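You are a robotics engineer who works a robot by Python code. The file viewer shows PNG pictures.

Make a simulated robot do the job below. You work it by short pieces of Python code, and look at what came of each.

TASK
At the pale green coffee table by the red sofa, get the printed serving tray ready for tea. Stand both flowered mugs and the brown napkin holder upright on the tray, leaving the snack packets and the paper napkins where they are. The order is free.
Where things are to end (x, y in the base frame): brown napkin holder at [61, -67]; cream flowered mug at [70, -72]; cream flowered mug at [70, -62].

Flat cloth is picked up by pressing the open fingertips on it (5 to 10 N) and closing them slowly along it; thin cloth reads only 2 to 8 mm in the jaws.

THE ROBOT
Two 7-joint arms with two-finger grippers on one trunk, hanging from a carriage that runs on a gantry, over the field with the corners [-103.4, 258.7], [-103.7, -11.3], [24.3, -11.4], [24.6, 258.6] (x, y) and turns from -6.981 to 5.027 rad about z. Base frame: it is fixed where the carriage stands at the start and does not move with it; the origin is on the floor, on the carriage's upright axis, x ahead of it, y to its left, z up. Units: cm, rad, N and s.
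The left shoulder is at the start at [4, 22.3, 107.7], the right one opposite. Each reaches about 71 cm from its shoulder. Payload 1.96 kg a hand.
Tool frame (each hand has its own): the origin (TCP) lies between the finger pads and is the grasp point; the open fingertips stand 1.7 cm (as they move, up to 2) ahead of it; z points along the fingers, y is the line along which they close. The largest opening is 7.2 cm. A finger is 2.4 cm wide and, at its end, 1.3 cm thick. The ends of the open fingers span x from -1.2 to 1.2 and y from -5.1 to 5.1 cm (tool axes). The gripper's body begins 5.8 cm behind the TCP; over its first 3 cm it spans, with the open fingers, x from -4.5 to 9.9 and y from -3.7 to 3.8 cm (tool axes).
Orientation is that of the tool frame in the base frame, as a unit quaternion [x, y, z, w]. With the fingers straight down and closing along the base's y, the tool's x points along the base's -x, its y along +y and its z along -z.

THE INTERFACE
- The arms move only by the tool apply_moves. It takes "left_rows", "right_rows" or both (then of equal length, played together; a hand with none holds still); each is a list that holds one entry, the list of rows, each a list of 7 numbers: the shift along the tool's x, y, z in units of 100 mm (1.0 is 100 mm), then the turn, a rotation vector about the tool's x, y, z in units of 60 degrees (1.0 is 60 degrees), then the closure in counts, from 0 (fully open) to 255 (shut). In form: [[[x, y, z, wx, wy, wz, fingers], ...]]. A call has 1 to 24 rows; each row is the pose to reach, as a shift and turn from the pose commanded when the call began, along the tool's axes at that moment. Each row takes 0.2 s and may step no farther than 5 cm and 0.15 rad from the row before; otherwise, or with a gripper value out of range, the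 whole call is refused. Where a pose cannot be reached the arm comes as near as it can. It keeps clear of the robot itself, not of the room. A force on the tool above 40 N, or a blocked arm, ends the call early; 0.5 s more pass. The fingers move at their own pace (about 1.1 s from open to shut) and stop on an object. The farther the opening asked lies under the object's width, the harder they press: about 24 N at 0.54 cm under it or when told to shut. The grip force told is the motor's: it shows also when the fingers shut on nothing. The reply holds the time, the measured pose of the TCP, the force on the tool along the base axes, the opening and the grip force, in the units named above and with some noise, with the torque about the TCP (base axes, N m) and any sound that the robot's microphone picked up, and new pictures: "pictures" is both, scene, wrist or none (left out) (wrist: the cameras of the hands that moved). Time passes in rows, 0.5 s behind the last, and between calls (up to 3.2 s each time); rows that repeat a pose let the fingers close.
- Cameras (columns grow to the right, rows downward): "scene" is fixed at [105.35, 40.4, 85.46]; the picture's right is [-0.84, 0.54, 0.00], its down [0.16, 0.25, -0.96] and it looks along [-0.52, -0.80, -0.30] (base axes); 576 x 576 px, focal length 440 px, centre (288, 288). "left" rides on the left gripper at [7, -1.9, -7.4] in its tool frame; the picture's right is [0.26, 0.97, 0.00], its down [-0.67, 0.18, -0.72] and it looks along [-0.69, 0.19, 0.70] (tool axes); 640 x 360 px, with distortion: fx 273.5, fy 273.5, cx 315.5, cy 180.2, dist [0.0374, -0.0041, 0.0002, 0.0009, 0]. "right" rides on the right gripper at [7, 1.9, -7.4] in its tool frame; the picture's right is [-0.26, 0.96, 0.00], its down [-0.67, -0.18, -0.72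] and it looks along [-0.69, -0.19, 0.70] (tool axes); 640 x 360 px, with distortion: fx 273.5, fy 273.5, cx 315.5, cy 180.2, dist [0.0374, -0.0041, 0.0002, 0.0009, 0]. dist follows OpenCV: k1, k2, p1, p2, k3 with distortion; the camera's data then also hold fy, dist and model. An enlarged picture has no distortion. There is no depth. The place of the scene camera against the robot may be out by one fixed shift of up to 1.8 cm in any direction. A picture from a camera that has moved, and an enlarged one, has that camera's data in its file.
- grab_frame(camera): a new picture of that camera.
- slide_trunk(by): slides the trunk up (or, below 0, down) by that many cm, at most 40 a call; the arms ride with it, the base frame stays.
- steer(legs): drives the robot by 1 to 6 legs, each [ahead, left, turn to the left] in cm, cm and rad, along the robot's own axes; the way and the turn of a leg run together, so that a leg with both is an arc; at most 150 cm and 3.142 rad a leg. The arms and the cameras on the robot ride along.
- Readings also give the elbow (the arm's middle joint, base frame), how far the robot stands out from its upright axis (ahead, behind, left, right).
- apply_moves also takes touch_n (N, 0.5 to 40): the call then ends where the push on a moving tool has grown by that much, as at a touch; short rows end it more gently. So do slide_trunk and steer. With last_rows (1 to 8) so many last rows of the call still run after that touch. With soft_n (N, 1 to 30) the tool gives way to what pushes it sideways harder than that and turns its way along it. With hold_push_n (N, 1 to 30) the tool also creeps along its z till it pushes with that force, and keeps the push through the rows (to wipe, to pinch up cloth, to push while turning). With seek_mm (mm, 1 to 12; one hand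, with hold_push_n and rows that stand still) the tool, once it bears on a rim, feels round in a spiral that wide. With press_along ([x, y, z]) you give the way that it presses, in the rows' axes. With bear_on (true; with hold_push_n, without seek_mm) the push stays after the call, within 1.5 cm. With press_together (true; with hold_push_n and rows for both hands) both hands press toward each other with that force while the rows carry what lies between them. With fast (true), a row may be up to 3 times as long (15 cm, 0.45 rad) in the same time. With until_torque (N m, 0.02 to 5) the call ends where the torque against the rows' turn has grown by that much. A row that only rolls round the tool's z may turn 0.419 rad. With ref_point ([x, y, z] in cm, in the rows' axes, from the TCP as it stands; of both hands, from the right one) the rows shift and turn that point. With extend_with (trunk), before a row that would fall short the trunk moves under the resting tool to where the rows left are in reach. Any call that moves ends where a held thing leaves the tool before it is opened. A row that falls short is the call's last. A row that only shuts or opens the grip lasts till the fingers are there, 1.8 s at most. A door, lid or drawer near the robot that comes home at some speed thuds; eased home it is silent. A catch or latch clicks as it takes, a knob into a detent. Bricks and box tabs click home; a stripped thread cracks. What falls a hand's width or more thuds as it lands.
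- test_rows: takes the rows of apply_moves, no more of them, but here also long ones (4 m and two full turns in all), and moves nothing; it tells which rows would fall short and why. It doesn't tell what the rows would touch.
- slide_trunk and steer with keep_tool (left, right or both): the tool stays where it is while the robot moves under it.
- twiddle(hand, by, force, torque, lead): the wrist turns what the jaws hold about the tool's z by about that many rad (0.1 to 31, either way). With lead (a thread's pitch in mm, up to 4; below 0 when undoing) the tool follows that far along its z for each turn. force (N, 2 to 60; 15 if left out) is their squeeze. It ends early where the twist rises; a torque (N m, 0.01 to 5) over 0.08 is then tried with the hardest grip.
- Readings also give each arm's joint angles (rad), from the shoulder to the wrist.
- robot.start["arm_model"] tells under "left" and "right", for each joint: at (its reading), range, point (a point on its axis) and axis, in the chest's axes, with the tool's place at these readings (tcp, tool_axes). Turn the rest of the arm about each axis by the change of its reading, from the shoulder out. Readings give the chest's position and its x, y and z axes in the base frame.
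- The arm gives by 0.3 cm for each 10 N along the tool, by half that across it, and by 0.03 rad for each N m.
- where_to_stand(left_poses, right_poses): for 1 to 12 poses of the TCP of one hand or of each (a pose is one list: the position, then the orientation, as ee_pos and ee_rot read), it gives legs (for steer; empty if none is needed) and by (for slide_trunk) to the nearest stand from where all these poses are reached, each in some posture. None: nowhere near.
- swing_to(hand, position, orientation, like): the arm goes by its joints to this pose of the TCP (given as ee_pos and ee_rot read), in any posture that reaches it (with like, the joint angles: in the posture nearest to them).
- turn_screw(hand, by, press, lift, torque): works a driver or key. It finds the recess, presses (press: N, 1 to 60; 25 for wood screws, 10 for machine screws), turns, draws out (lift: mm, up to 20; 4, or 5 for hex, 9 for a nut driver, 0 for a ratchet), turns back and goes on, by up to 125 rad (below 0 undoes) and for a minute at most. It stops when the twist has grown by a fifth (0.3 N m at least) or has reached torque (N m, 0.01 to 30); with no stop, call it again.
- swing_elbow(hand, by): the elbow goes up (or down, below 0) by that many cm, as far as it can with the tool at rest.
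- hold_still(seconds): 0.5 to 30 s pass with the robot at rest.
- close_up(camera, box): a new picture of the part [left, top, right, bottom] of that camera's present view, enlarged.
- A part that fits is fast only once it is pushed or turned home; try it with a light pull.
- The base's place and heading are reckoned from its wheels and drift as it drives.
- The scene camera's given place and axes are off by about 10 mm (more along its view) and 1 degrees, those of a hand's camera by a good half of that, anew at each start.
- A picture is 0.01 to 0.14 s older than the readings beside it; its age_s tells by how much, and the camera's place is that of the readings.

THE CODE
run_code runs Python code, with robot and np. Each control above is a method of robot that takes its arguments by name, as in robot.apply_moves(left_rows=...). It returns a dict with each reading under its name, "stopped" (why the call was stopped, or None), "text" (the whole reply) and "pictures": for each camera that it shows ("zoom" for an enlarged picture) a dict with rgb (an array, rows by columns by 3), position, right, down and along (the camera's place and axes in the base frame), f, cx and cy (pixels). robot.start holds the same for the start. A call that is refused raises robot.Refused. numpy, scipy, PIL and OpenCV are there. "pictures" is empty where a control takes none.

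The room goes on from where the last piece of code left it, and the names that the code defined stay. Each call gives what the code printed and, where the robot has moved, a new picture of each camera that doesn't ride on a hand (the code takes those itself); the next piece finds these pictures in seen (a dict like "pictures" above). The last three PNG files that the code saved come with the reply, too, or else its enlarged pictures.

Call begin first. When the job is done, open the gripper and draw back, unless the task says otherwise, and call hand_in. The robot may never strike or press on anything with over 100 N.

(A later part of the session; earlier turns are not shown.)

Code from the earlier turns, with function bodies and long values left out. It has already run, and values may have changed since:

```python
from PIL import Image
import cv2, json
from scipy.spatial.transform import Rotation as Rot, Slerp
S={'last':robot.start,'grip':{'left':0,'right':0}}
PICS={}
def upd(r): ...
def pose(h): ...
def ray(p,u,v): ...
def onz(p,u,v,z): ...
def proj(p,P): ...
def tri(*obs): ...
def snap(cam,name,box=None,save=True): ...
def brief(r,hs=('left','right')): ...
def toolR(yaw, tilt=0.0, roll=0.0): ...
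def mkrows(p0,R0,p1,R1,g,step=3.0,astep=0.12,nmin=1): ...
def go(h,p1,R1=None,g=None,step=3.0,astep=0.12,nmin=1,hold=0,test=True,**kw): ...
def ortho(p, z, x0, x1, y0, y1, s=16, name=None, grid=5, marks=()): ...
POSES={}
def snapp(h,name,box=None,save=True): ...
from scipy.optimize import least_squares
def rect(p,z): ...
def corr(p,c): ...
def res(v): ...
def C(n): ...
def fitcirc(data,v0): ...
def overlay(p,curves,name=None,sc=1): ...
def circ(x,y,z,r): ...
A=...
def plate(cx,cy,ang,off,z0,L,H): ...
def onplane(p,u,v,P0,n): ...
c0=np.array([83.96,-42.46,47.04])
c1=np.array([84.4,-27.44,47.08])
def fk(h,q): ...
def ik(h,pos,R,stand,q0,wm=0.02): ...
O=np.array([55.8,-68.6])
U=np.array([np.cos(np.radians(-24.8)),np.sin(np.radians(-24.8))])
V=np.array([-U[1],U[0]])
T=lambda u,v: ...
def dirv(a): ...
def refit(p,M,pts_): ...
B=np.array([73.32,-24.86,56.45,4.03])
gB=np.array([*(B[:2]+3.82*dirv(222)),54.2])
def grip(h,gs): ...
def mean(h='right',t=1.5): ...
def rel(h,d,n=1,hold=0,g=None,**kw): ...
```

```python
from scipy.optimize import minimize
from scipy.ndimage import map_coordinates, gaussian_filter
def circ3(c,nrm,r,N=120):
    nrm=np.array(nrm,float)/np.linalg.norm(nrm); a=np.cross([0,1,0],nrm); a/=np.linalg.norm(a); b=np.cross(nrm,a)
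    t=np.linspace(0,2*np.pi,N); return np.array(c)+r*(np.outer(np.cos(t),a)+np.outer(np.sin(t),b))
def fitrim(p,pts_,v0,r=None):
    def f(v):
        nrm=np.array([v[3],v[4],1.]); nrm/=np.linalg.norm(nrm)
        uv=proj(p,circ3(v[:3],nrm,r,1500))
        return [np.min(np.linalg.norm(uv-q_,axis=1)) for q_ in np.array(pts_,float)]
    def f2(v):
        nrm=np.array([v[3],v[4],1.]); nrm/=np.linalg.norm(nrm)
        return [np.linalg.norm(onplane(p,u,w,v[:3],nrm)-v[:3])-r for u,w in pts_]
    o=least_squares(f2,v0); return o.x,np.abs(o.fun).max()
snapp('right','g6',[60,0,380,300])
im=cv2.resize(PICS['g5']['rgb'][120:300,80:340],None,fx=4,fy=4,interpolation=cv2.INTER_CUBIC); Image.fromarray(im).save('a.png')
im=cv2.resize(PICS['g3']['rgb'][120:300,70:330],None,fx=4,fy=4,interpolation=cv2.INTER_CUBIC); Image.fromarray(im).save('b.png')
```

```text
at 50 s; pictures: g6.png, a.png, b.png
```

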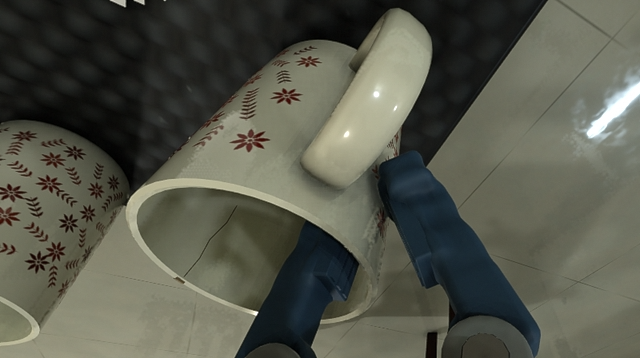

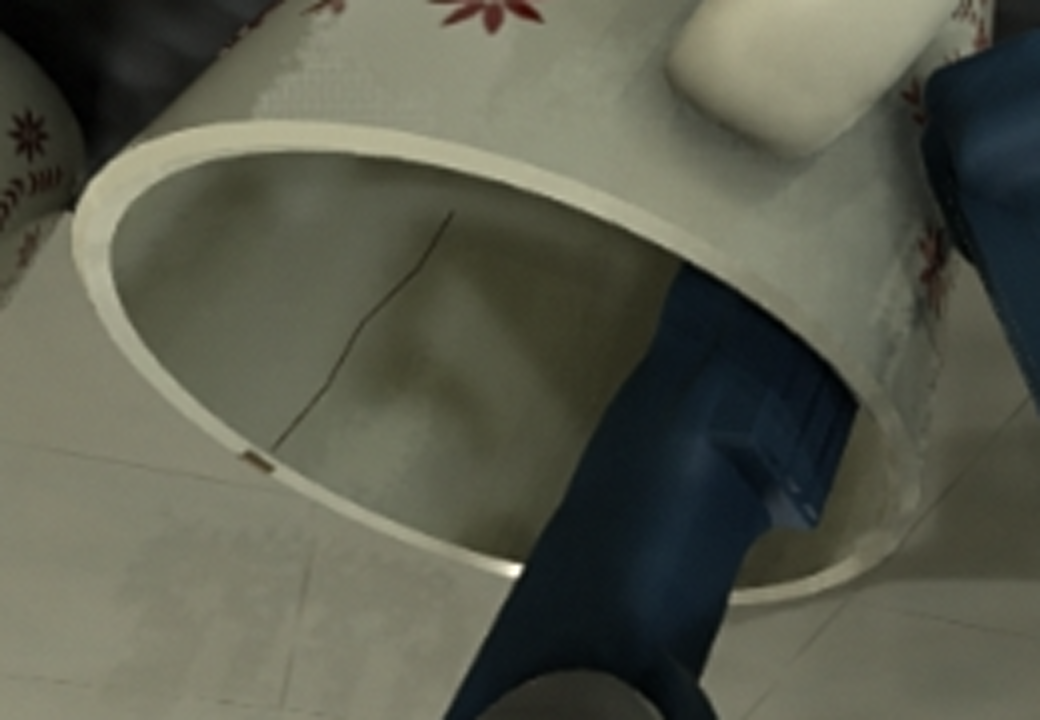

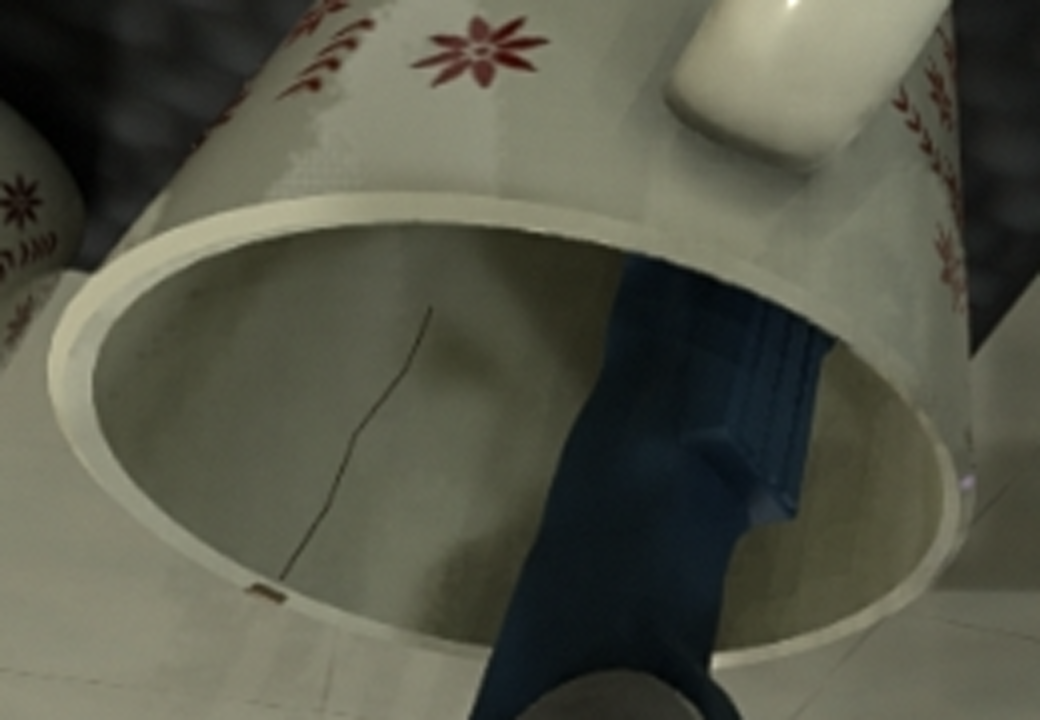

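```python
cvt=lambda L,ox,oy,k:[((u+.5)/k-.5+ox,(v+.5)/k-.5+oy) for u,v in L]
i3=cvt([(92,385),(150,290),(250,243),(400,223),(550,235),(700,272),(830,337),(920,415),(945,495),(910,580),(800,638),(720,654),(480,645),(290,590),(170,515),(115,455)],70,120,4)
i5=cvt([(110,255),(150,185),(290,150),(450,165),(600,220),(690,262),(800,338),(860,402),(893,485),(850,555),(740,590),(510,562),(400,525),(275,455),(170,365),(125,305)],80,120,4)
for rr in (3.55,3.65):
    print(fitrim(C('g3'),i3,[*B[:3],0,0],rr)); print(fitrim(C('g5'),i5,[B[0],B[1],57.5,.1,.1],rr))
v3,_=fitrim(C('g3'),i3,[*B[:3],0,0],3.6); v5,_=fitrim(C('g5'),i5,[B[0],B[1],57.5,.1,.1],3.6)
def inhand(v,name):
    _,p,R=POSES[name]; nrm=np.array([v[3],v[4],1.]); nrm/=np.linalg.norm(nrm)
    return R.inv().apply(v[:3]-p),R.inv().apply(nrm)
print(inhand(v3,'g3'),inhand(v5,'g5'))
```

```text
(array([ 73.14, -25.35,  56.56,  -0.  ,   0.  ]), np.float64(0.02588654086748665))
(array([ 73.41, -25.3 ,  57.73,   0.15,   0.13]), np.float64(0.06301128473415574))
(array([ 73.13, -25.08,  56.41,  -0.  ,   0.  ]), np.float64(0.026615738713022363))
(array([ 73.4 , -25.03,  57.56,   0.15,   0.13]), np.float64(0.0647862451175043))
(array([ 0.06, -3.52, -2.31]), array([-0.01, -0.  , -1.  ])) (array([ 0.43, -3.86, -1.73]), array([ 0.01, -0.18, -0.98]))
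at 50 s; pictures: none, as the robot has not moved
```

```python
def sethold(v,name):
    ct,nt=inhand(v,name); ax=np.cross(nt,[0,0,-1.]); Rf=Rot.from_rotvec(ax/np.linalg.norm(ax)*np.arcsin(np.linalg.norm(ax)))
    S['ct'],S['nt'],S['Rf']=ct,nt,Rf; print('ct',ct,'nt',nt,'tilt',np.degrees(np.linalg.norm(Rf.as_rotvec())))
def mugpose(c,yaw):
    R=toolR(np.radians(yaw))*S['Rf']; return np.array(c,float)-R.apply(S['ct']),R
def mugnow():
    p,R=pose('right'); return p+R.apply(S['ct']),R.apply(S['nt'])
v5,_=fitrim(C('g5'),i5,[B[0],B[1],57.5,.1,.1],3.66); sethold(v5,'g5')
rel('right',[0,0,5],n=5)
go('right',*mugpose([72,-27,63.5],132),astep=0.04,step=1.0); print(mugnow())
go('right',*mugpose([70,-32,63.5],70),astep=0.07,step=1.0); print(mugnow())
r=go('right',*mugpose([70,-42,63.5],8),astep=0.07,step=1.5,hold=2); print(mugnow(),r['right_joint angles'])
snapp('right','g7'); snap('scene','z4',[150,220,330,400]);
```

```text
ct [ 0.31 -3.97 -1.63] nt [ 0.01 -0.18 -0.98] tilt 10.491962192124442
t=51.3 stopped=None
 right pos [70.28, -27.35, 61.05] rot [0.913, -0.408, 0.0, 0.001] F [-0.1, 0.4, -3.5] M [-0.05, 0.02, -0.01] gap 0.32 gf 21.6 elbow [52.33, -19.94, 96.76]
t=52.8 stopped=None
 right pos [69.08, -29.21, 61.33] rot [0.91, -0.406, 0.039, -0.079] F [-0.4, -1.1, -2.5] M [-0.06, 0.06, 0.0] gap 0.32 gf 21.6 elbow [51.76, -22.1, 98.01]
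(array([ 71.97, -27.01,  63.63]), array([0.  , 0.01, 1.  ]))
t=56.5 stopped=None
 right pos [66.81, -30.66, 61.24] rot [-0.573, 0.814, -0.077, 0.05] F [-0.3, 0.9, -2.9] M [0.02, 0.08, 0.01] gap 0.32 gf 21.7 elbow [49.28, -19.78, 98.91]
(array([ 70.1 , -32.15,  63.57]), array([-0.,  0.,  1.]))
t=60.1 stopped=None
 right pos [69.69, -38.23, 61.06] rot [-0.068, 0.994, -0.088, 0.004] F [-0.4, 0.3, -2.2] M [0.08, 0.01, -0.03] gap 0.32 gf 22.4 elbow [53.8, -24.16, 97.25]
(array([ 69.88, -41.86,  63.36]), array([-0.  , -0.01,  1.  ])) [2.56, 0.072, -0.864, 2.059, -0.264, -0.546, -0.267]
at 60 s; pictures: scene, g7.png, z4.png
```

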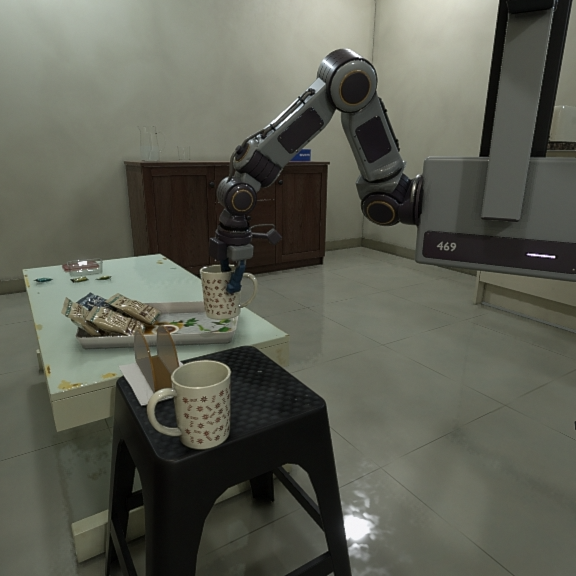

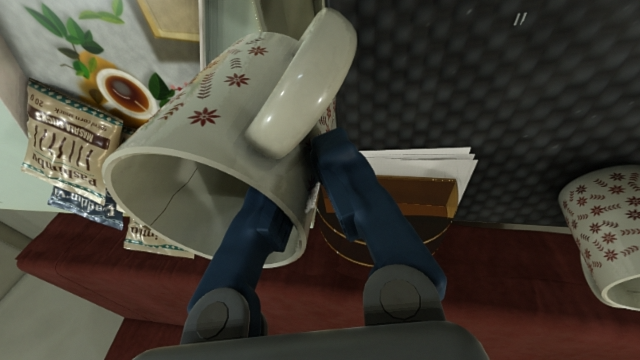

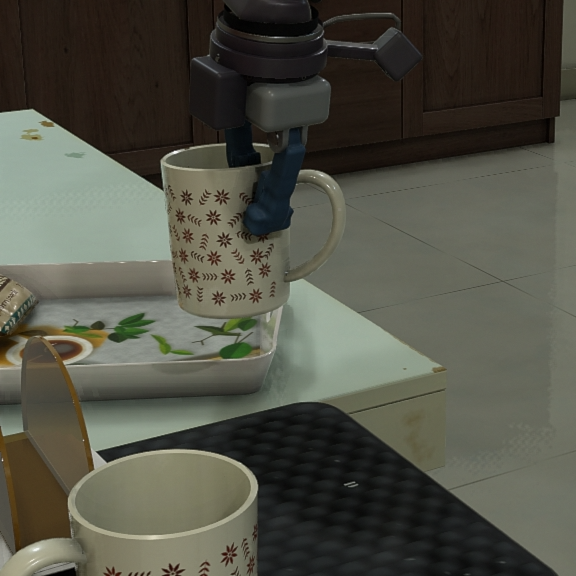

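```python
r=go('right',*mugpose([70.7,-64,62],8),step=1.5,hold=2); print(mugnow(),r['right_joint angles'])
snapp('right','g8')
def rimauto(p,c,nrm,r=3.66,w=5,excl=lambda u,v:False,verbose=True):
    g=gaussian_filter(p['rgb'][:,:,:2].astype(float).mean(2),0.7)
    bl=p['rgb'][:,:,2].astype(float)-p['rgb'][:,:,0]
    v=np.array([*c,nrm[0]/nrm[2],nrm[1]/nrm[2]])
    for it in range(4):
        n_=[v[3],v[4],1]; uv=proj(p,circ3(v[:3],n_,r,121)); t=np.gradient(uv,axis=0); t/=np.linalg.norm(t,axis=1)[:,None]
        nn=np.stack([t[:,1],-t[:,0]],1); nn*=np.sign(((uv-uv.mean(0))*nn).sum(1))[:,None]
        ss=np.arange(-w,w+.01,.25); pts_=[]
        for q_,m in zip(uv,nn):
            L=q_+np.outer(ss,m)
            if map_coordinates(bl,[L[:,1],L[:,0]],order=1).max()>5: continue
            pr_=map_coordinates(g,[L[:,1],L[:,0]],order=1); d_=np.gradient(pr_)*4; k=d_.argmax()
            if d_[k]>7 and 0<k<len(ss)-1: pts_.append(L[k])
        def f2(v):
            nr=np.array([v[3],v[4],1.]); nr/=np.linalg.norm(nr)
            return [np.linalg.norm(onplane(p,a,b,v[:3],nr)-v[:3])-r for a,b in pts_]
        o=least_squares(f2,v,loss='cauchy',f_scale=0.04); v=o.x; w=max(2.5,w*.7)
    if verbose: print('rim',v,'n',len(pts_),'med res',np.median(np.abs(o.fun)).round(3))
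    return v
def mugcurves(c,nrm,H=9.9):
    nrm=np.array(nrm,float)/np.linalg.norm(nrm)
    return [circ3(c,nrm,3.66),circ3(np.array(c)-H*nrm,nrm,3.7)]
def traycurves(z=42.5): return [np.array([[*T(u,v),z] for u,v in [(20,0),(10,0),(0,0),(0,10),(0,20.8),(10,20.8),(20,20.8)]]),circ(75.9,-65.3,z,3.3)]
c,nr=mugnow(); v=rimauto(C('g8'),c,nr,w=9); print(inhand(v,'g8'))
overlay(C('g8'),mugcurves(v[:3],[v[3],v[4],1])+traycurves(),'a',sc=2); snap('scene','z4',[130,220,290,380]);
```

```text
t=63.9 stopped=None
 right pos [70.52, -60.44, 59.78] rot [-0.07, 0.993, -0.094, 0.004] F [0.4, 0.0, -2.6] M [0.07, -0.01, -0.01] gap 0.32 gf 21.4 elbow [57.15, -38.99, 91.64]
(array([ 70.73, -64.04,  62.12]), array([-0.  ,  0.01,  1.  ])) [2.529, 0.668, -1.239, 1.47, -0.347, -0.684, -0.651]
rim [ 70.68 -64.03  61.76   0.01  -0.04] n 90 med res 0.011
(array([ 0.36, -3.88, -1.27]), array([ 0.  , -0.23, -0.97]))
at 64 s; pictures: scene, g8.png, a.png, z4.png
```

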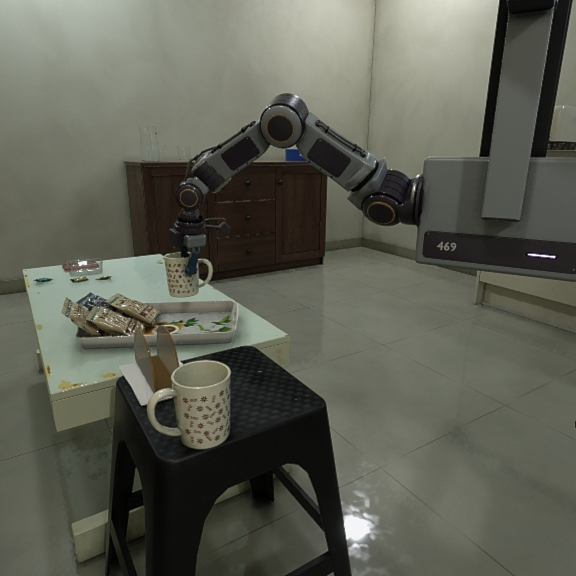

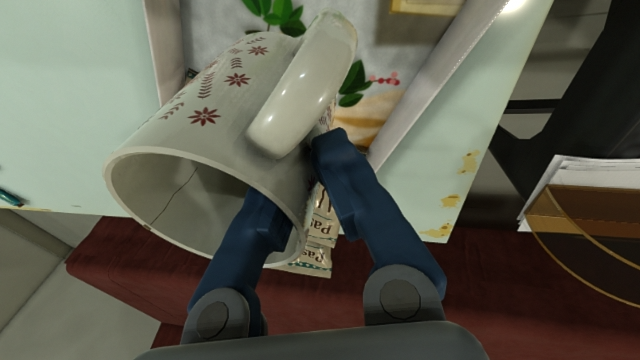

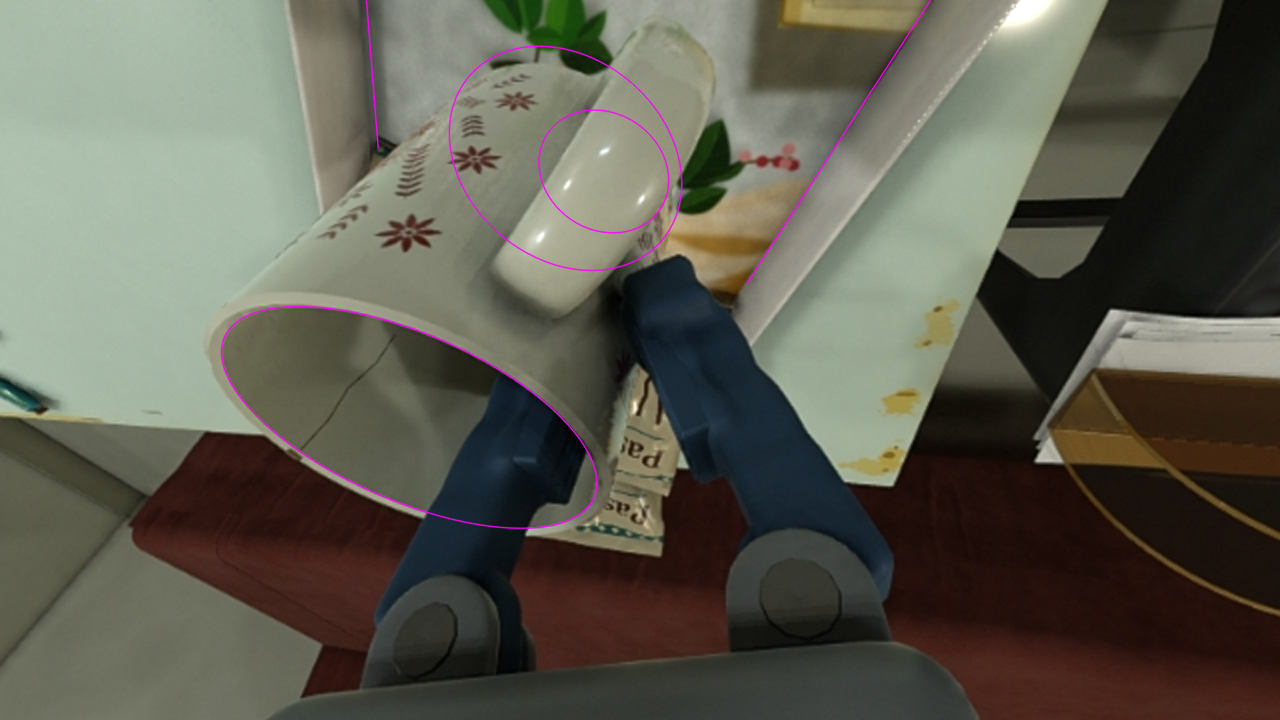

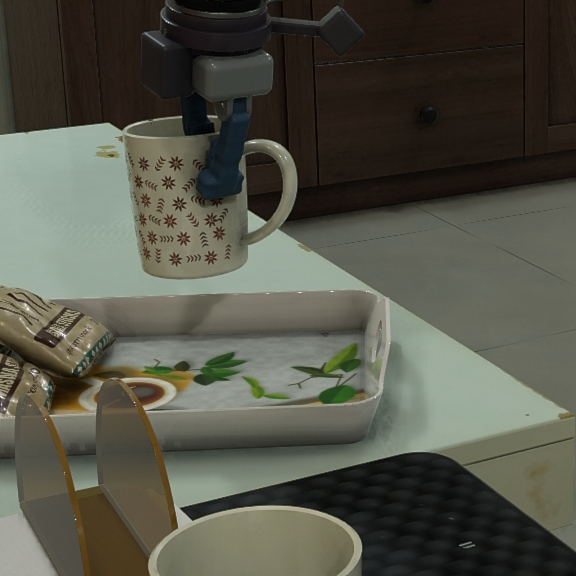

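```python
sethold(v,'g8')
far=T(14.4,4.4)
go('right',*mugpose([*far,59.5],-2),step=1.0,astep=0.04); print(mugnow())
r=go('right',*mugpose([*far,54.0],-2),step=0.7,hold=2,touch_n=3); print(mugnow(),r['right_joint angles'])
snapp('right','g9'); c,nr=mugnow(); v=rimauto(C('g9'),c,nr,w=6); print(inhand(v,'g9'))
overlay(C('g9'),mugcurves(v[:3],[v[3],v[4],1])+traycurves(),'a',sc=2); snap('scene','z4',[120,235,250,365]);
```

```text
ct [ 0.36 -3.88 -1.27] nt [ 0.   -0.23 -0.97] tilt 13.335380356963116
t=66.0 stopped=None
 right pos [71.21, -67.13, 57.17] rot [0.017, 0.993, -0.115, -0.003] F [-0.4, -0.2, -2.8] M [0.07, -0.03, -0.01] gap 0.32 gf 21.1 elbow [57.0, -43.75, 86.48]
(array([ 70.74, -70.6 ,  59.3 ]), array([-0., -0.,  1.]))
t=68.7 stopped=None
 right pos [71.23, -67.27, 51.88] rot [0.017, 0.993, -0.115, -0.003] F [1.0, -0.4, -2.7] M [0.1, 0.02, 0.0] gap 0.32 gf 21.4 elbow [57.55, -44.59, 82.99]
(array([ 70.76, -70.74,  54.01]), array([-0., -0.,  1.])) [2.297, 1.033, -1.025, 1.045, -0.234, -0.726, -0.548]
rim [ 70.75 -70.89  54.21   0.    -0.  ] n 93 med res 0.004
(array([ 0.36, -4.07, -1.43]), array([ 0.  , -0.23, -0.97]))
at 69 s; pictures: scene, g9.png, a.png, z4.png
```

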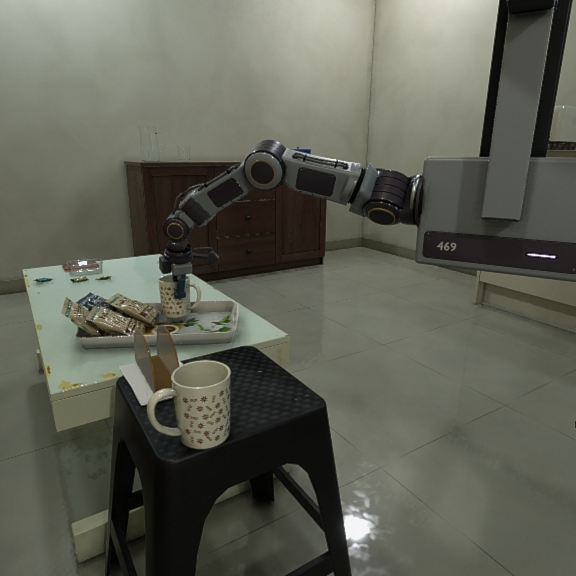

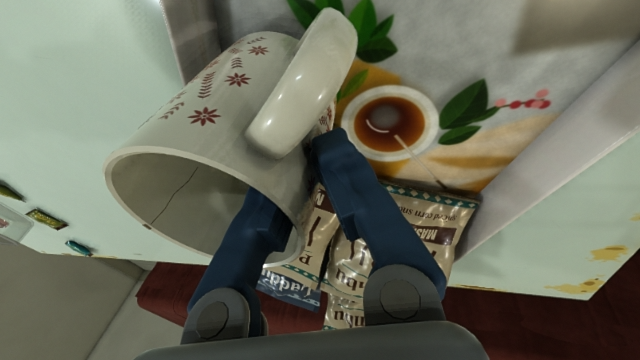

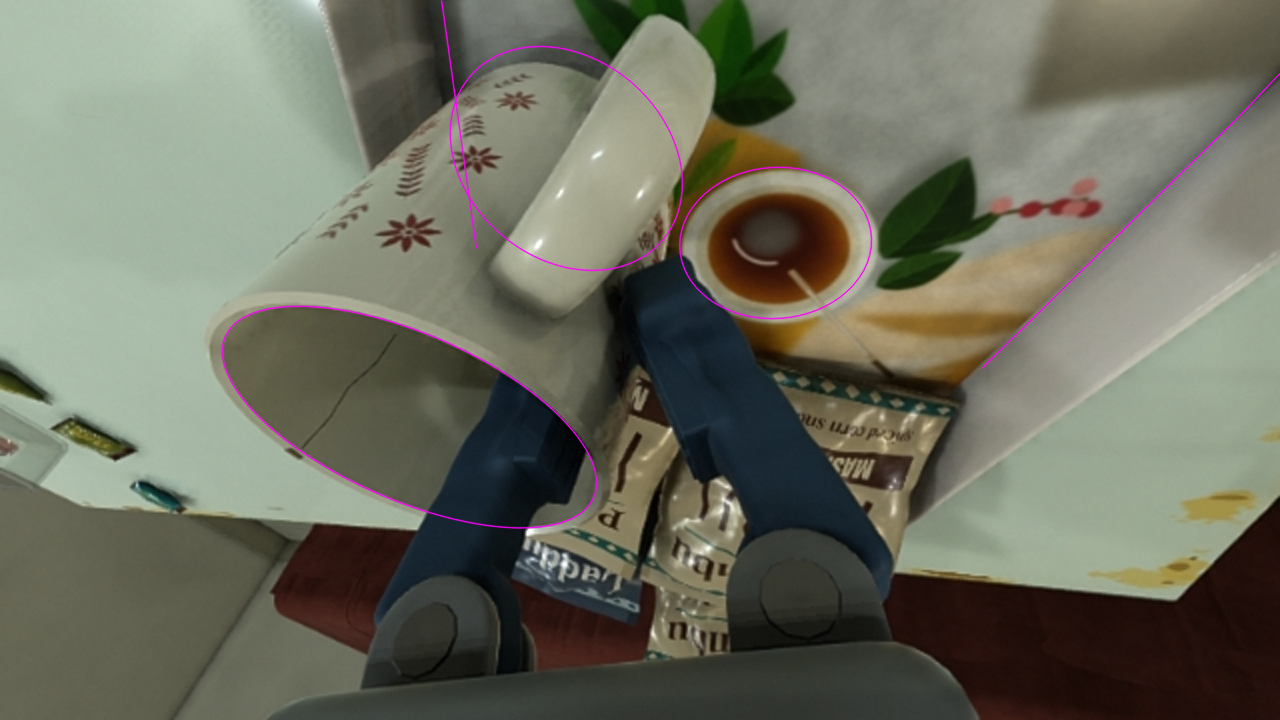

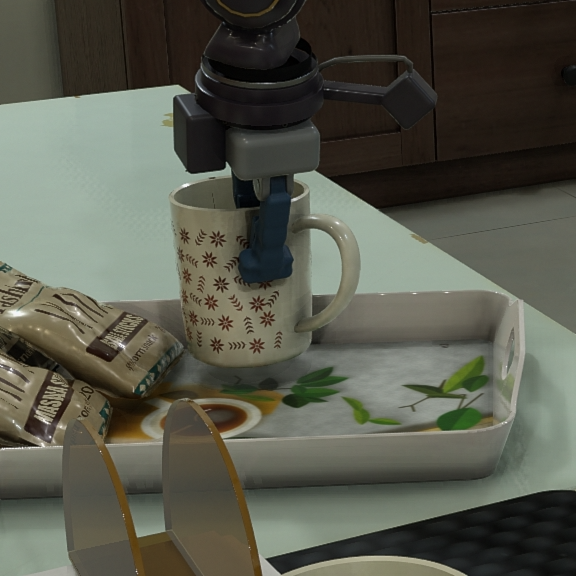

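```python
r=rel('right',[0,0,-2.6],n=18,touch_n=2.2); print(r['text'][:400]); mean(); print(mugnow())
snapp('right','g10'); c,nr=mugnow(); v=rimauto(C('g10'),c,nr,w=6); snap('scene','z4',[120,235,250,365]);
```

```text
t=71.6 stopped=stopped in row 12 (right hand): the force on the tool changed by as much as was asked; the commanded pose now lies on the row's line, as far along as the tool got
 right pos [71.1, -67.22, 50.5] rot [0.017, 0.993, -0.116, -0.004] F [0.9, -0.4, -2.1] M [0.07, 0.01, 0.02] gap 0.32 gf 21.4 elbow [57.62, -45.05, 82.25]
clock: 71.6
left_ee_pos: [34.41, 18.62, 46.91]
left_ee_rot: [-0.248, 0.969, -0.001, 0.0]
left_force: [-0.4, 0.2, 0.1]
left_moment: [-0.05, -0.02, 0.02]
left_finger_gap: 7.2
left_grasp_force: 0.2
left_joint angles: [1.99, 0.672, 0.707, 2.445, 0.932, 0.204, -0.01]
left_elbow: [27.28, 33.52, 83.45]
right_ee_pos: [71.1, -67.22, 50.5]
right_ee_rot: [0.017, 0.993, -0.116, -0.004]
right_force: [0.9, -0.4
meanF [-0.1, -0.06, -2.34] M [0.08, 0.0, -0.01] pos [71.11, -67.22, 50.5] [0.017, 0.993, -0.116, -0.003] gap 0.32
(array([ 70.64, -70.69,  52.63]), array([-0., -0.,  1.]))
rim [ 70.69 -70.7   52.79  -0.    -0.  ] n 92 med res 0.009
at 73 s; pictures: scene, g10.png, z4.png
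```

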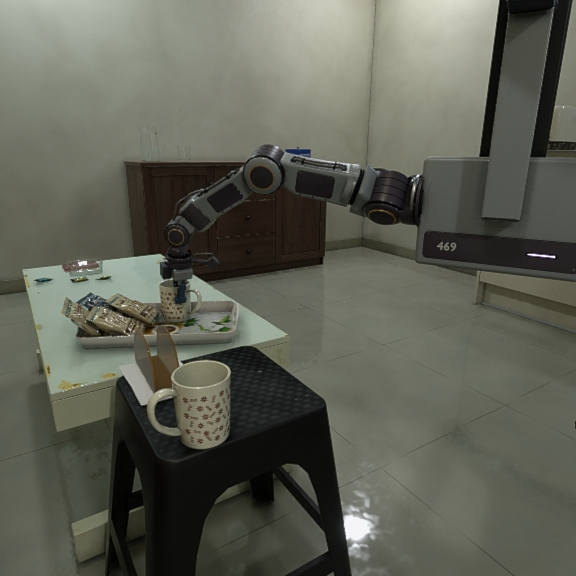

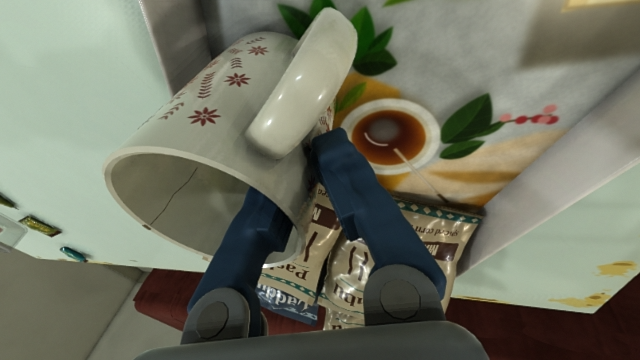

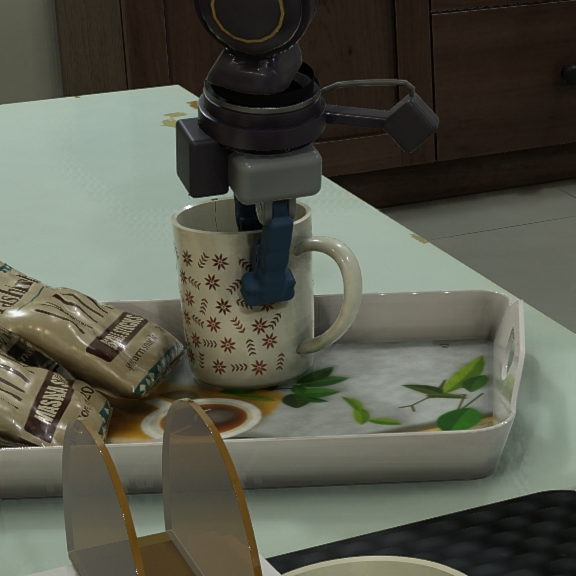

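```python
def stepdown(dz=0.15,nmax=8,thr=-0.5,h='right'):
    for i in range(nmax):
        p0,R0=pose(h); d=R0.inv().apply([0,0,-dz])/10
        r=upd(robot.apply_moves(**{h+'_rows':[[[*d,0,0,0,S['grip'][h]]]]}))
        r=mean(h,1.2)
        if r[h+'_mean force'][2]>thr: break
    return r
stepdown(); print(mugnow())
snapp('right','g10'); c,nr=mugnow(); v=rimauto(C('g10'),c,nr,w=6); snap('scene','z4',[120,235,250,365]);
```

```text
meanF [0.24, -0.08, 0.44] M [0.07, 0.01, 0.0] pos [71.25, -67.28, 50.39] [0.017, 0.993, -0.116, -0.004] gap 0.32
(array([ 70.78, -70.75,  52.53]), array([ 0., -0.,  1.]))
rim [ 70.65 -70.52  52.9    0.01  -0.01] n 81 med res 0.009
at 75 s; pictures: scene, g10.png, z4.png
```

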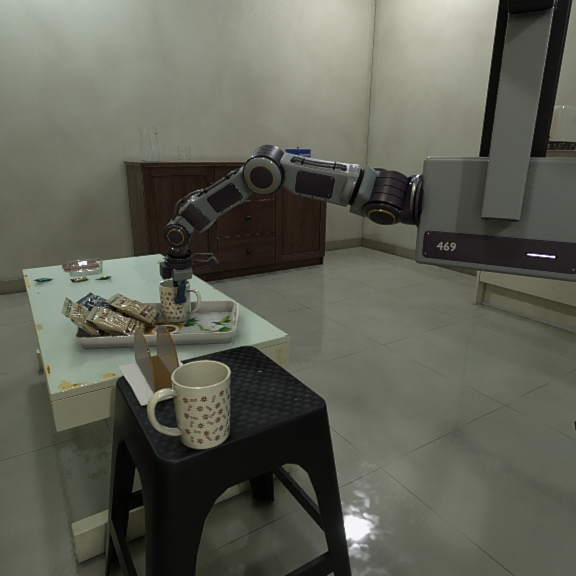

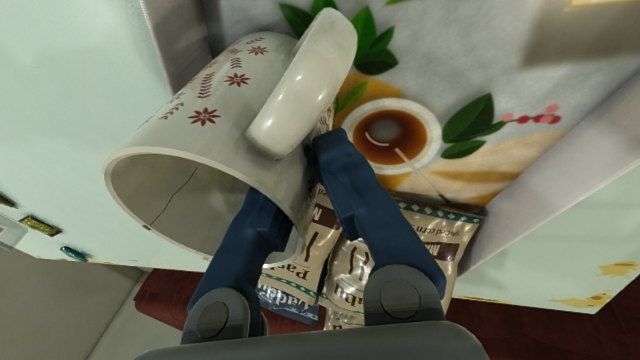

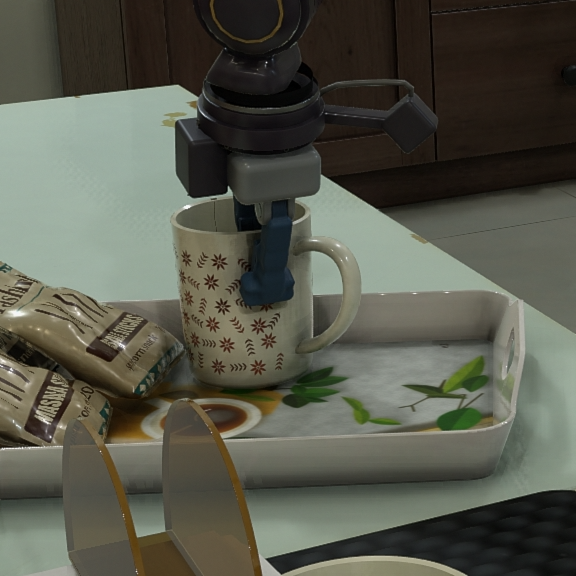

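```python
grip('right',[240,228,215,200,175,145,145]); mean()
rel('right',[0,0,7.5],n=8,touch_n=5)
go('right',[62,-60,66],toolR(np.radians(-10),-0.1),hold=2)
snapp('right','g11'); snap('scene','z4',[100,250,280,430]);
```

```text
t=76.8 stopped=None
 right pos [71.17, -67.31, 50.39] rot [0.017, 0.993, -0.116, -0.004] F [-0.2, -0.1, 0.3] M [0.02, 0.02, 0.03] gap 3.15 gf 0.1 elbow [57.96, -44.79, 82.14]
meanF [0.02, 0.01, -0.03] M [0.0, 0.0, 0.03] pos [71.17, -67.31, 50.39] [0.017, 0.993, -0.116, -0.004] gap 3.15
t=81.7 stopped=None
 right pos [71.27, -67.26, 57.91] rot [0.018, 0.993, -0.115, -0.002] F [0.1, -0.3, 0.6] M [0.0, 0.0, 0.03] gap 3.15 gf 0.1 elbow [56.63, -43.67, 86.95]
t=83.4 stopped=None
 right pos [61.86, -59.99, 66.05] rot [0.087, 0.995, 0.003, -0.05] F [0.8, -0.1, -0.4] M [0.02, 0.0, 0.0] gap 3.15 gf 0.1 elbow [51.58, -39.59, 96.48]
at 83 s; pictures: scene, g11.png, z4.png
```

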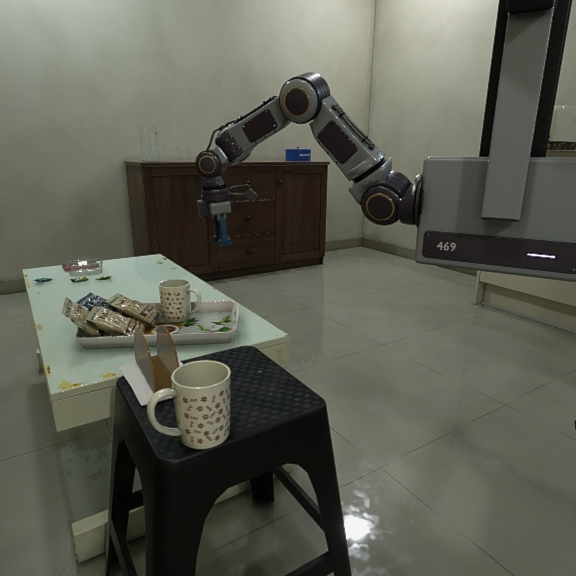

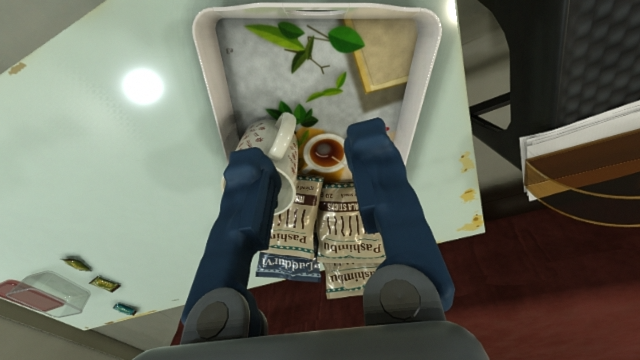

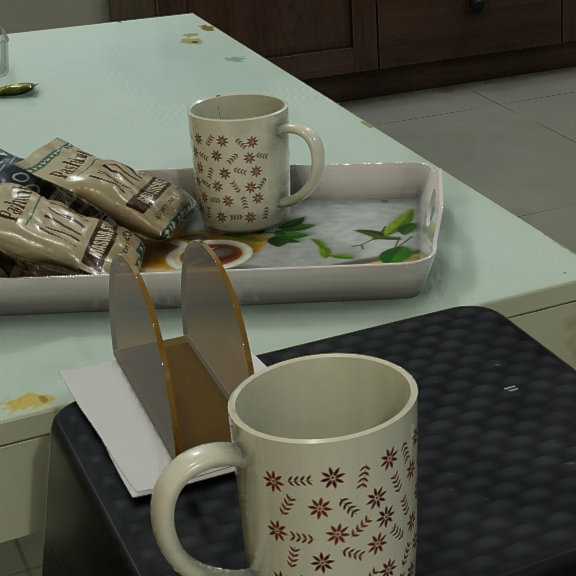

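```python
snapp('right','t1',[170,0,470,170])
go('right',[*T(4,11),64],toolR(np.radians(-65)),g=0)
r=go('right',[*T(4,11),60],toolR(np.radians(-114.8)),hold=2); print(r['right_joint angles'])
snapp('right','t2'); snapp('right','t2z',[200,20,560,260])
overlay(C('t2'),traycurves()+[circ(70.7,-70.7,52.6,4.03)],'a',sc=2);
```

```text
t=85.7 stopped=None
 right pos [64.13, -60.29, 63.9] rot [0.539, 0.842, -0.001, -0.002] F [-0.8, 0.6, 0.9] M [0.03, 0.01, 0.01] gap 7.14 gf 0.1 elbow [52.19, -40.6, 95.19]
t=87.8 stopped=None
 right pos [64.02, -60.33, 60.09] rot [0.842, 0.539, 0.0, 0.001] F [0.2, -0.5, -0.4] M [0.0, 0.03, 0.0] gap 7.14 gf 0.1 elbow [53.72, -41.39, 93.39]
[2.74, 0.698, -1.447, 1.581, -0.456, -0.771, 1.367]
at 88 s; pictures: scene, t2.png, t2z.png, a.png
```

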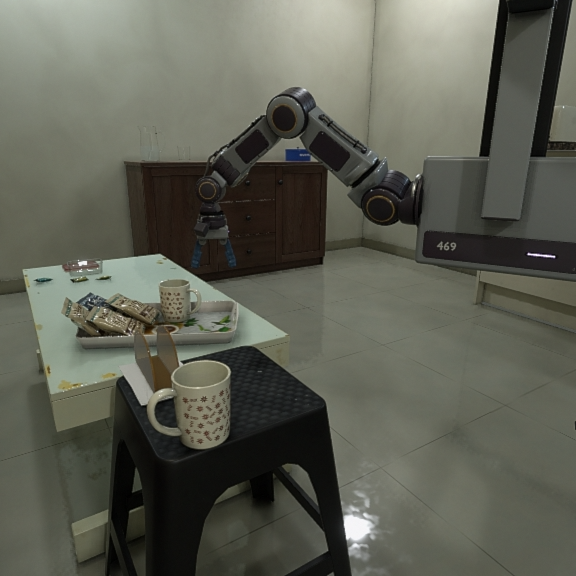

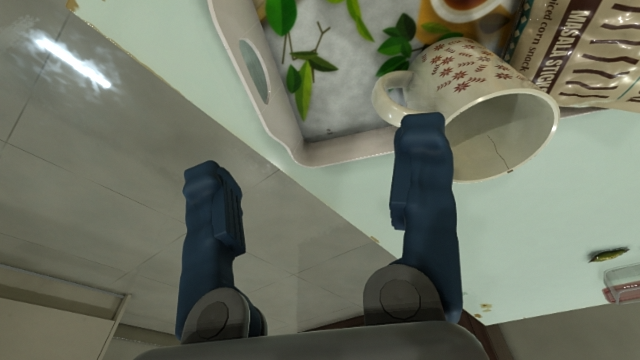

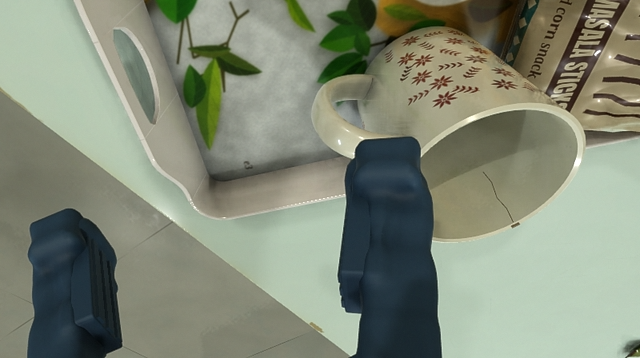

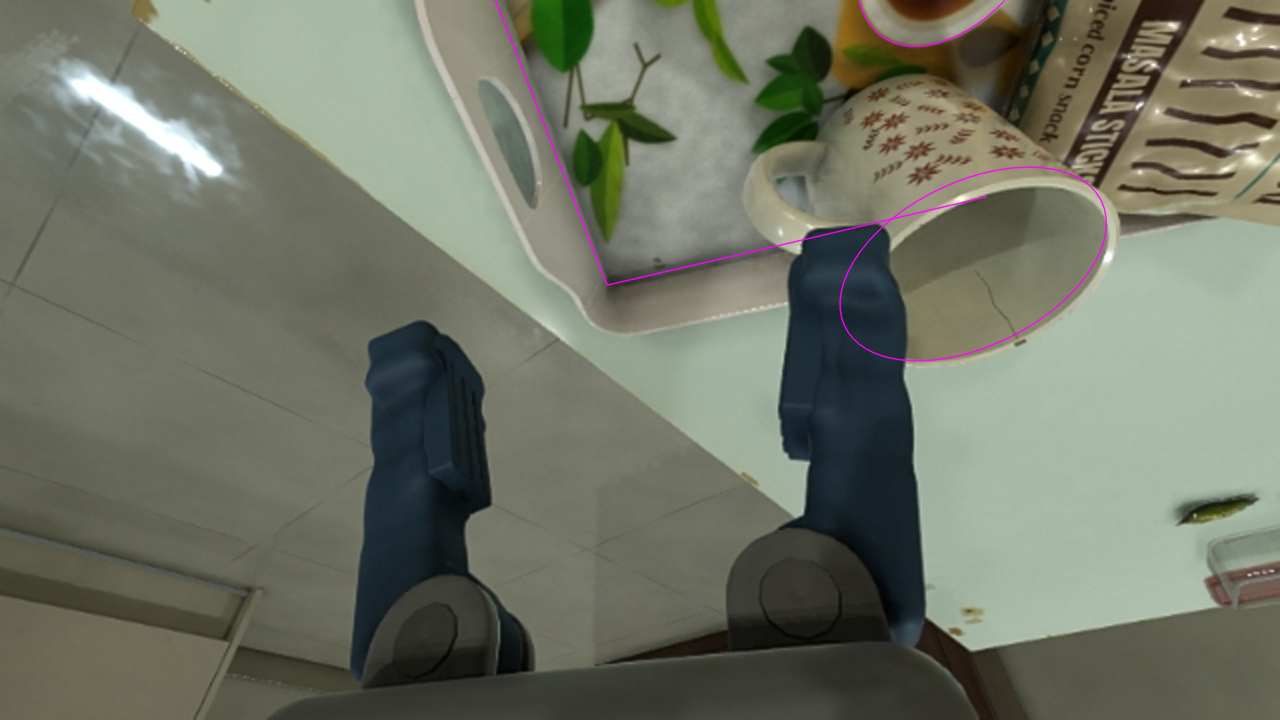

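```python
toT=lambda X:np.array([(np.array(X[:2])-O)@U,(np.array(X[:2])-O)@V,X[2]])
v=rimauto(C('t2'),[71,-71.2,52.6],[0,0,1],w=8); print(toT(v[:3]))
print('handle tip',toT(onz(C('t2z'),312,112,48.0)), toT(onz(C('t1'),250,250,48.0)))
go('right',[*T(10,16),63],toolR(np.radians(-100),-0.1),hold=2)
snapp('right','t3')
v2=rimauto(C('t3'),v[:3],[0,0,1],w=8); print(toT(v2[:3]))
overlay(C('t3'),traycurves()+[circ(*v[:3],3.66)],'a',sc=2); snap('scene','z4',[145,265,225,345]);
```

```text
rim [ 70.9  -70.9   52.98  -0.    -0.  ] n 87 med res 0.002
[14.67  4.25 52.98]
handle tip [ 7.99  6.94 48.  ] [ 8.58  7.08 48.  ]
t=89.1 stopped=None
 right pos [71.52, -58.19, 62.89] rot [0.764, 0.643, 0.038, -0.035] F [-0.3, 1.5, 0.8] M [0.02, -0.01, 0.04] gap 7.14 gf 0.0 elbow [53.97, -43.09, 91.61]
rim [ 71.06 -70.76  53.1   -0.    -0.  ] n 86 med res 0.005
[14.76  4.44 53.1 ]
at 89 s; pictures: scene, t3.png, a.png, z4.png
```

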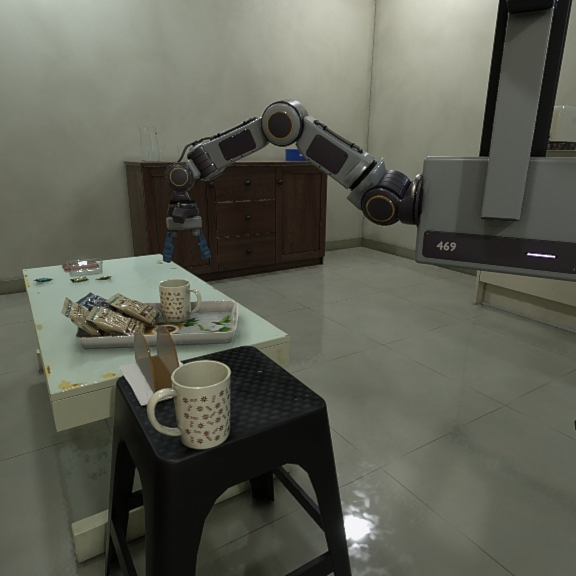

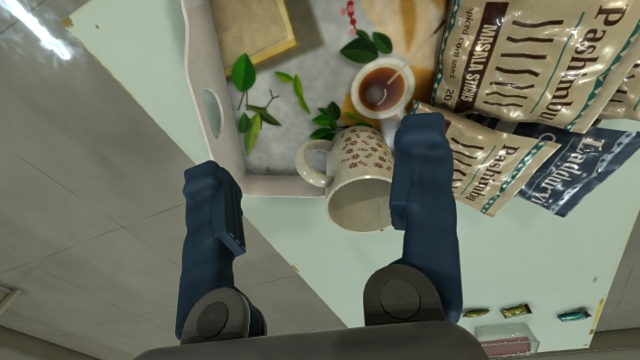

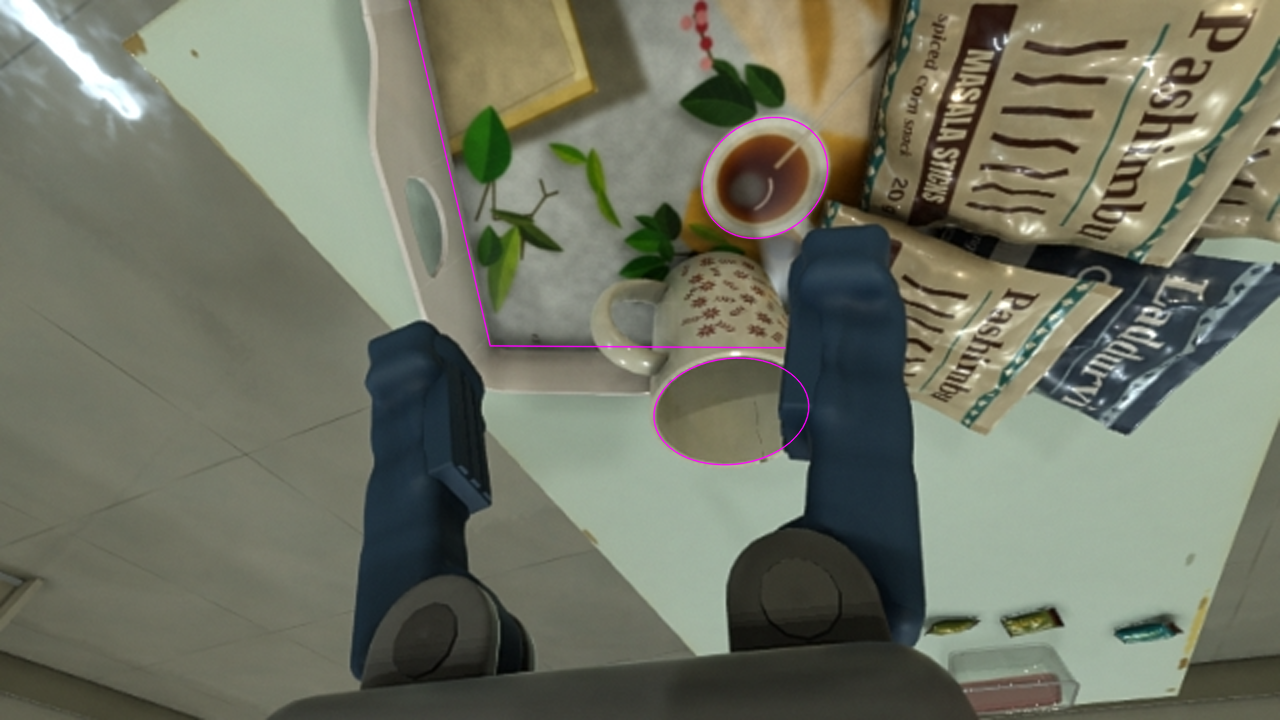

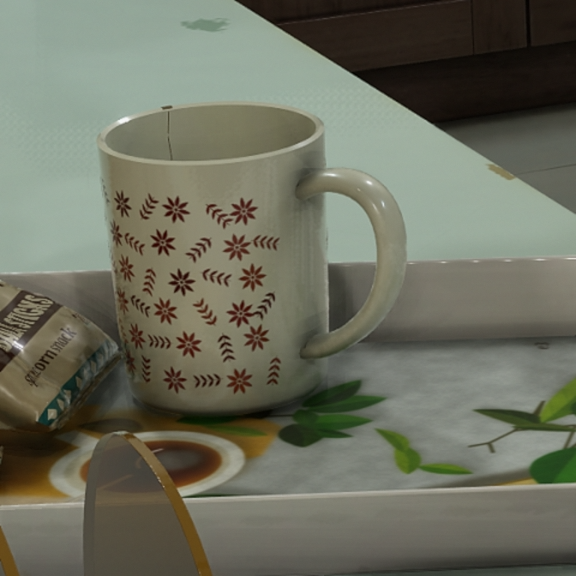

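```python
go('right',[78,-42,64],toolR(np.radians(-95)),g=40)
r=go('right',[86.3,-35,62],toolR(np.radians(-91.7)),hold=2); print(r['right_joint angles'])
snapp('right','k1')
def holdercurves(cx,cy,ang,z0,w=4.2,L=15.0,H=9.2):
    out=[]
    for off in (-w/2,w/2):
        pl_=plate(cx,cy,ang,off,z0,L,H); out.append(np.vstack([pl_,pl_[:1]]))
    return out
overlay(C('k1'),holdercurves(86.28,-35.0,np.radians(-1.7),46.8),'a',sc=2); snap('scene','z4',[90,280,230,420]);
```

```text
t=90.8 stopped=None
 right pos [77.95, -41.95, 64.09] rot [0.737, 0.676, -0.001, 0.005] F [-0.3, 0.0, 0.4] M [-0.02, -0.02, -0.01] gap 6.05 gf 0.1 elbow [56.9, -32.11, 94.85]
t=92.3 stopped=None
 right pos [86.43, -35.16, 62.08] rot [0.718, 0.696, 0.002, -0.004] F [-0.8, 0.6, 0.0] M [0.0, -0.04, 0.02] gap 6.05 gf 0.1 elbow [61.12, -31.2, 88.77]
[2.234, 0.504, -0.511, 1.021, -0.302, -1.112, 1.686]
at 92 s; pictures: scene, k1.png, a.png, z4.png
```

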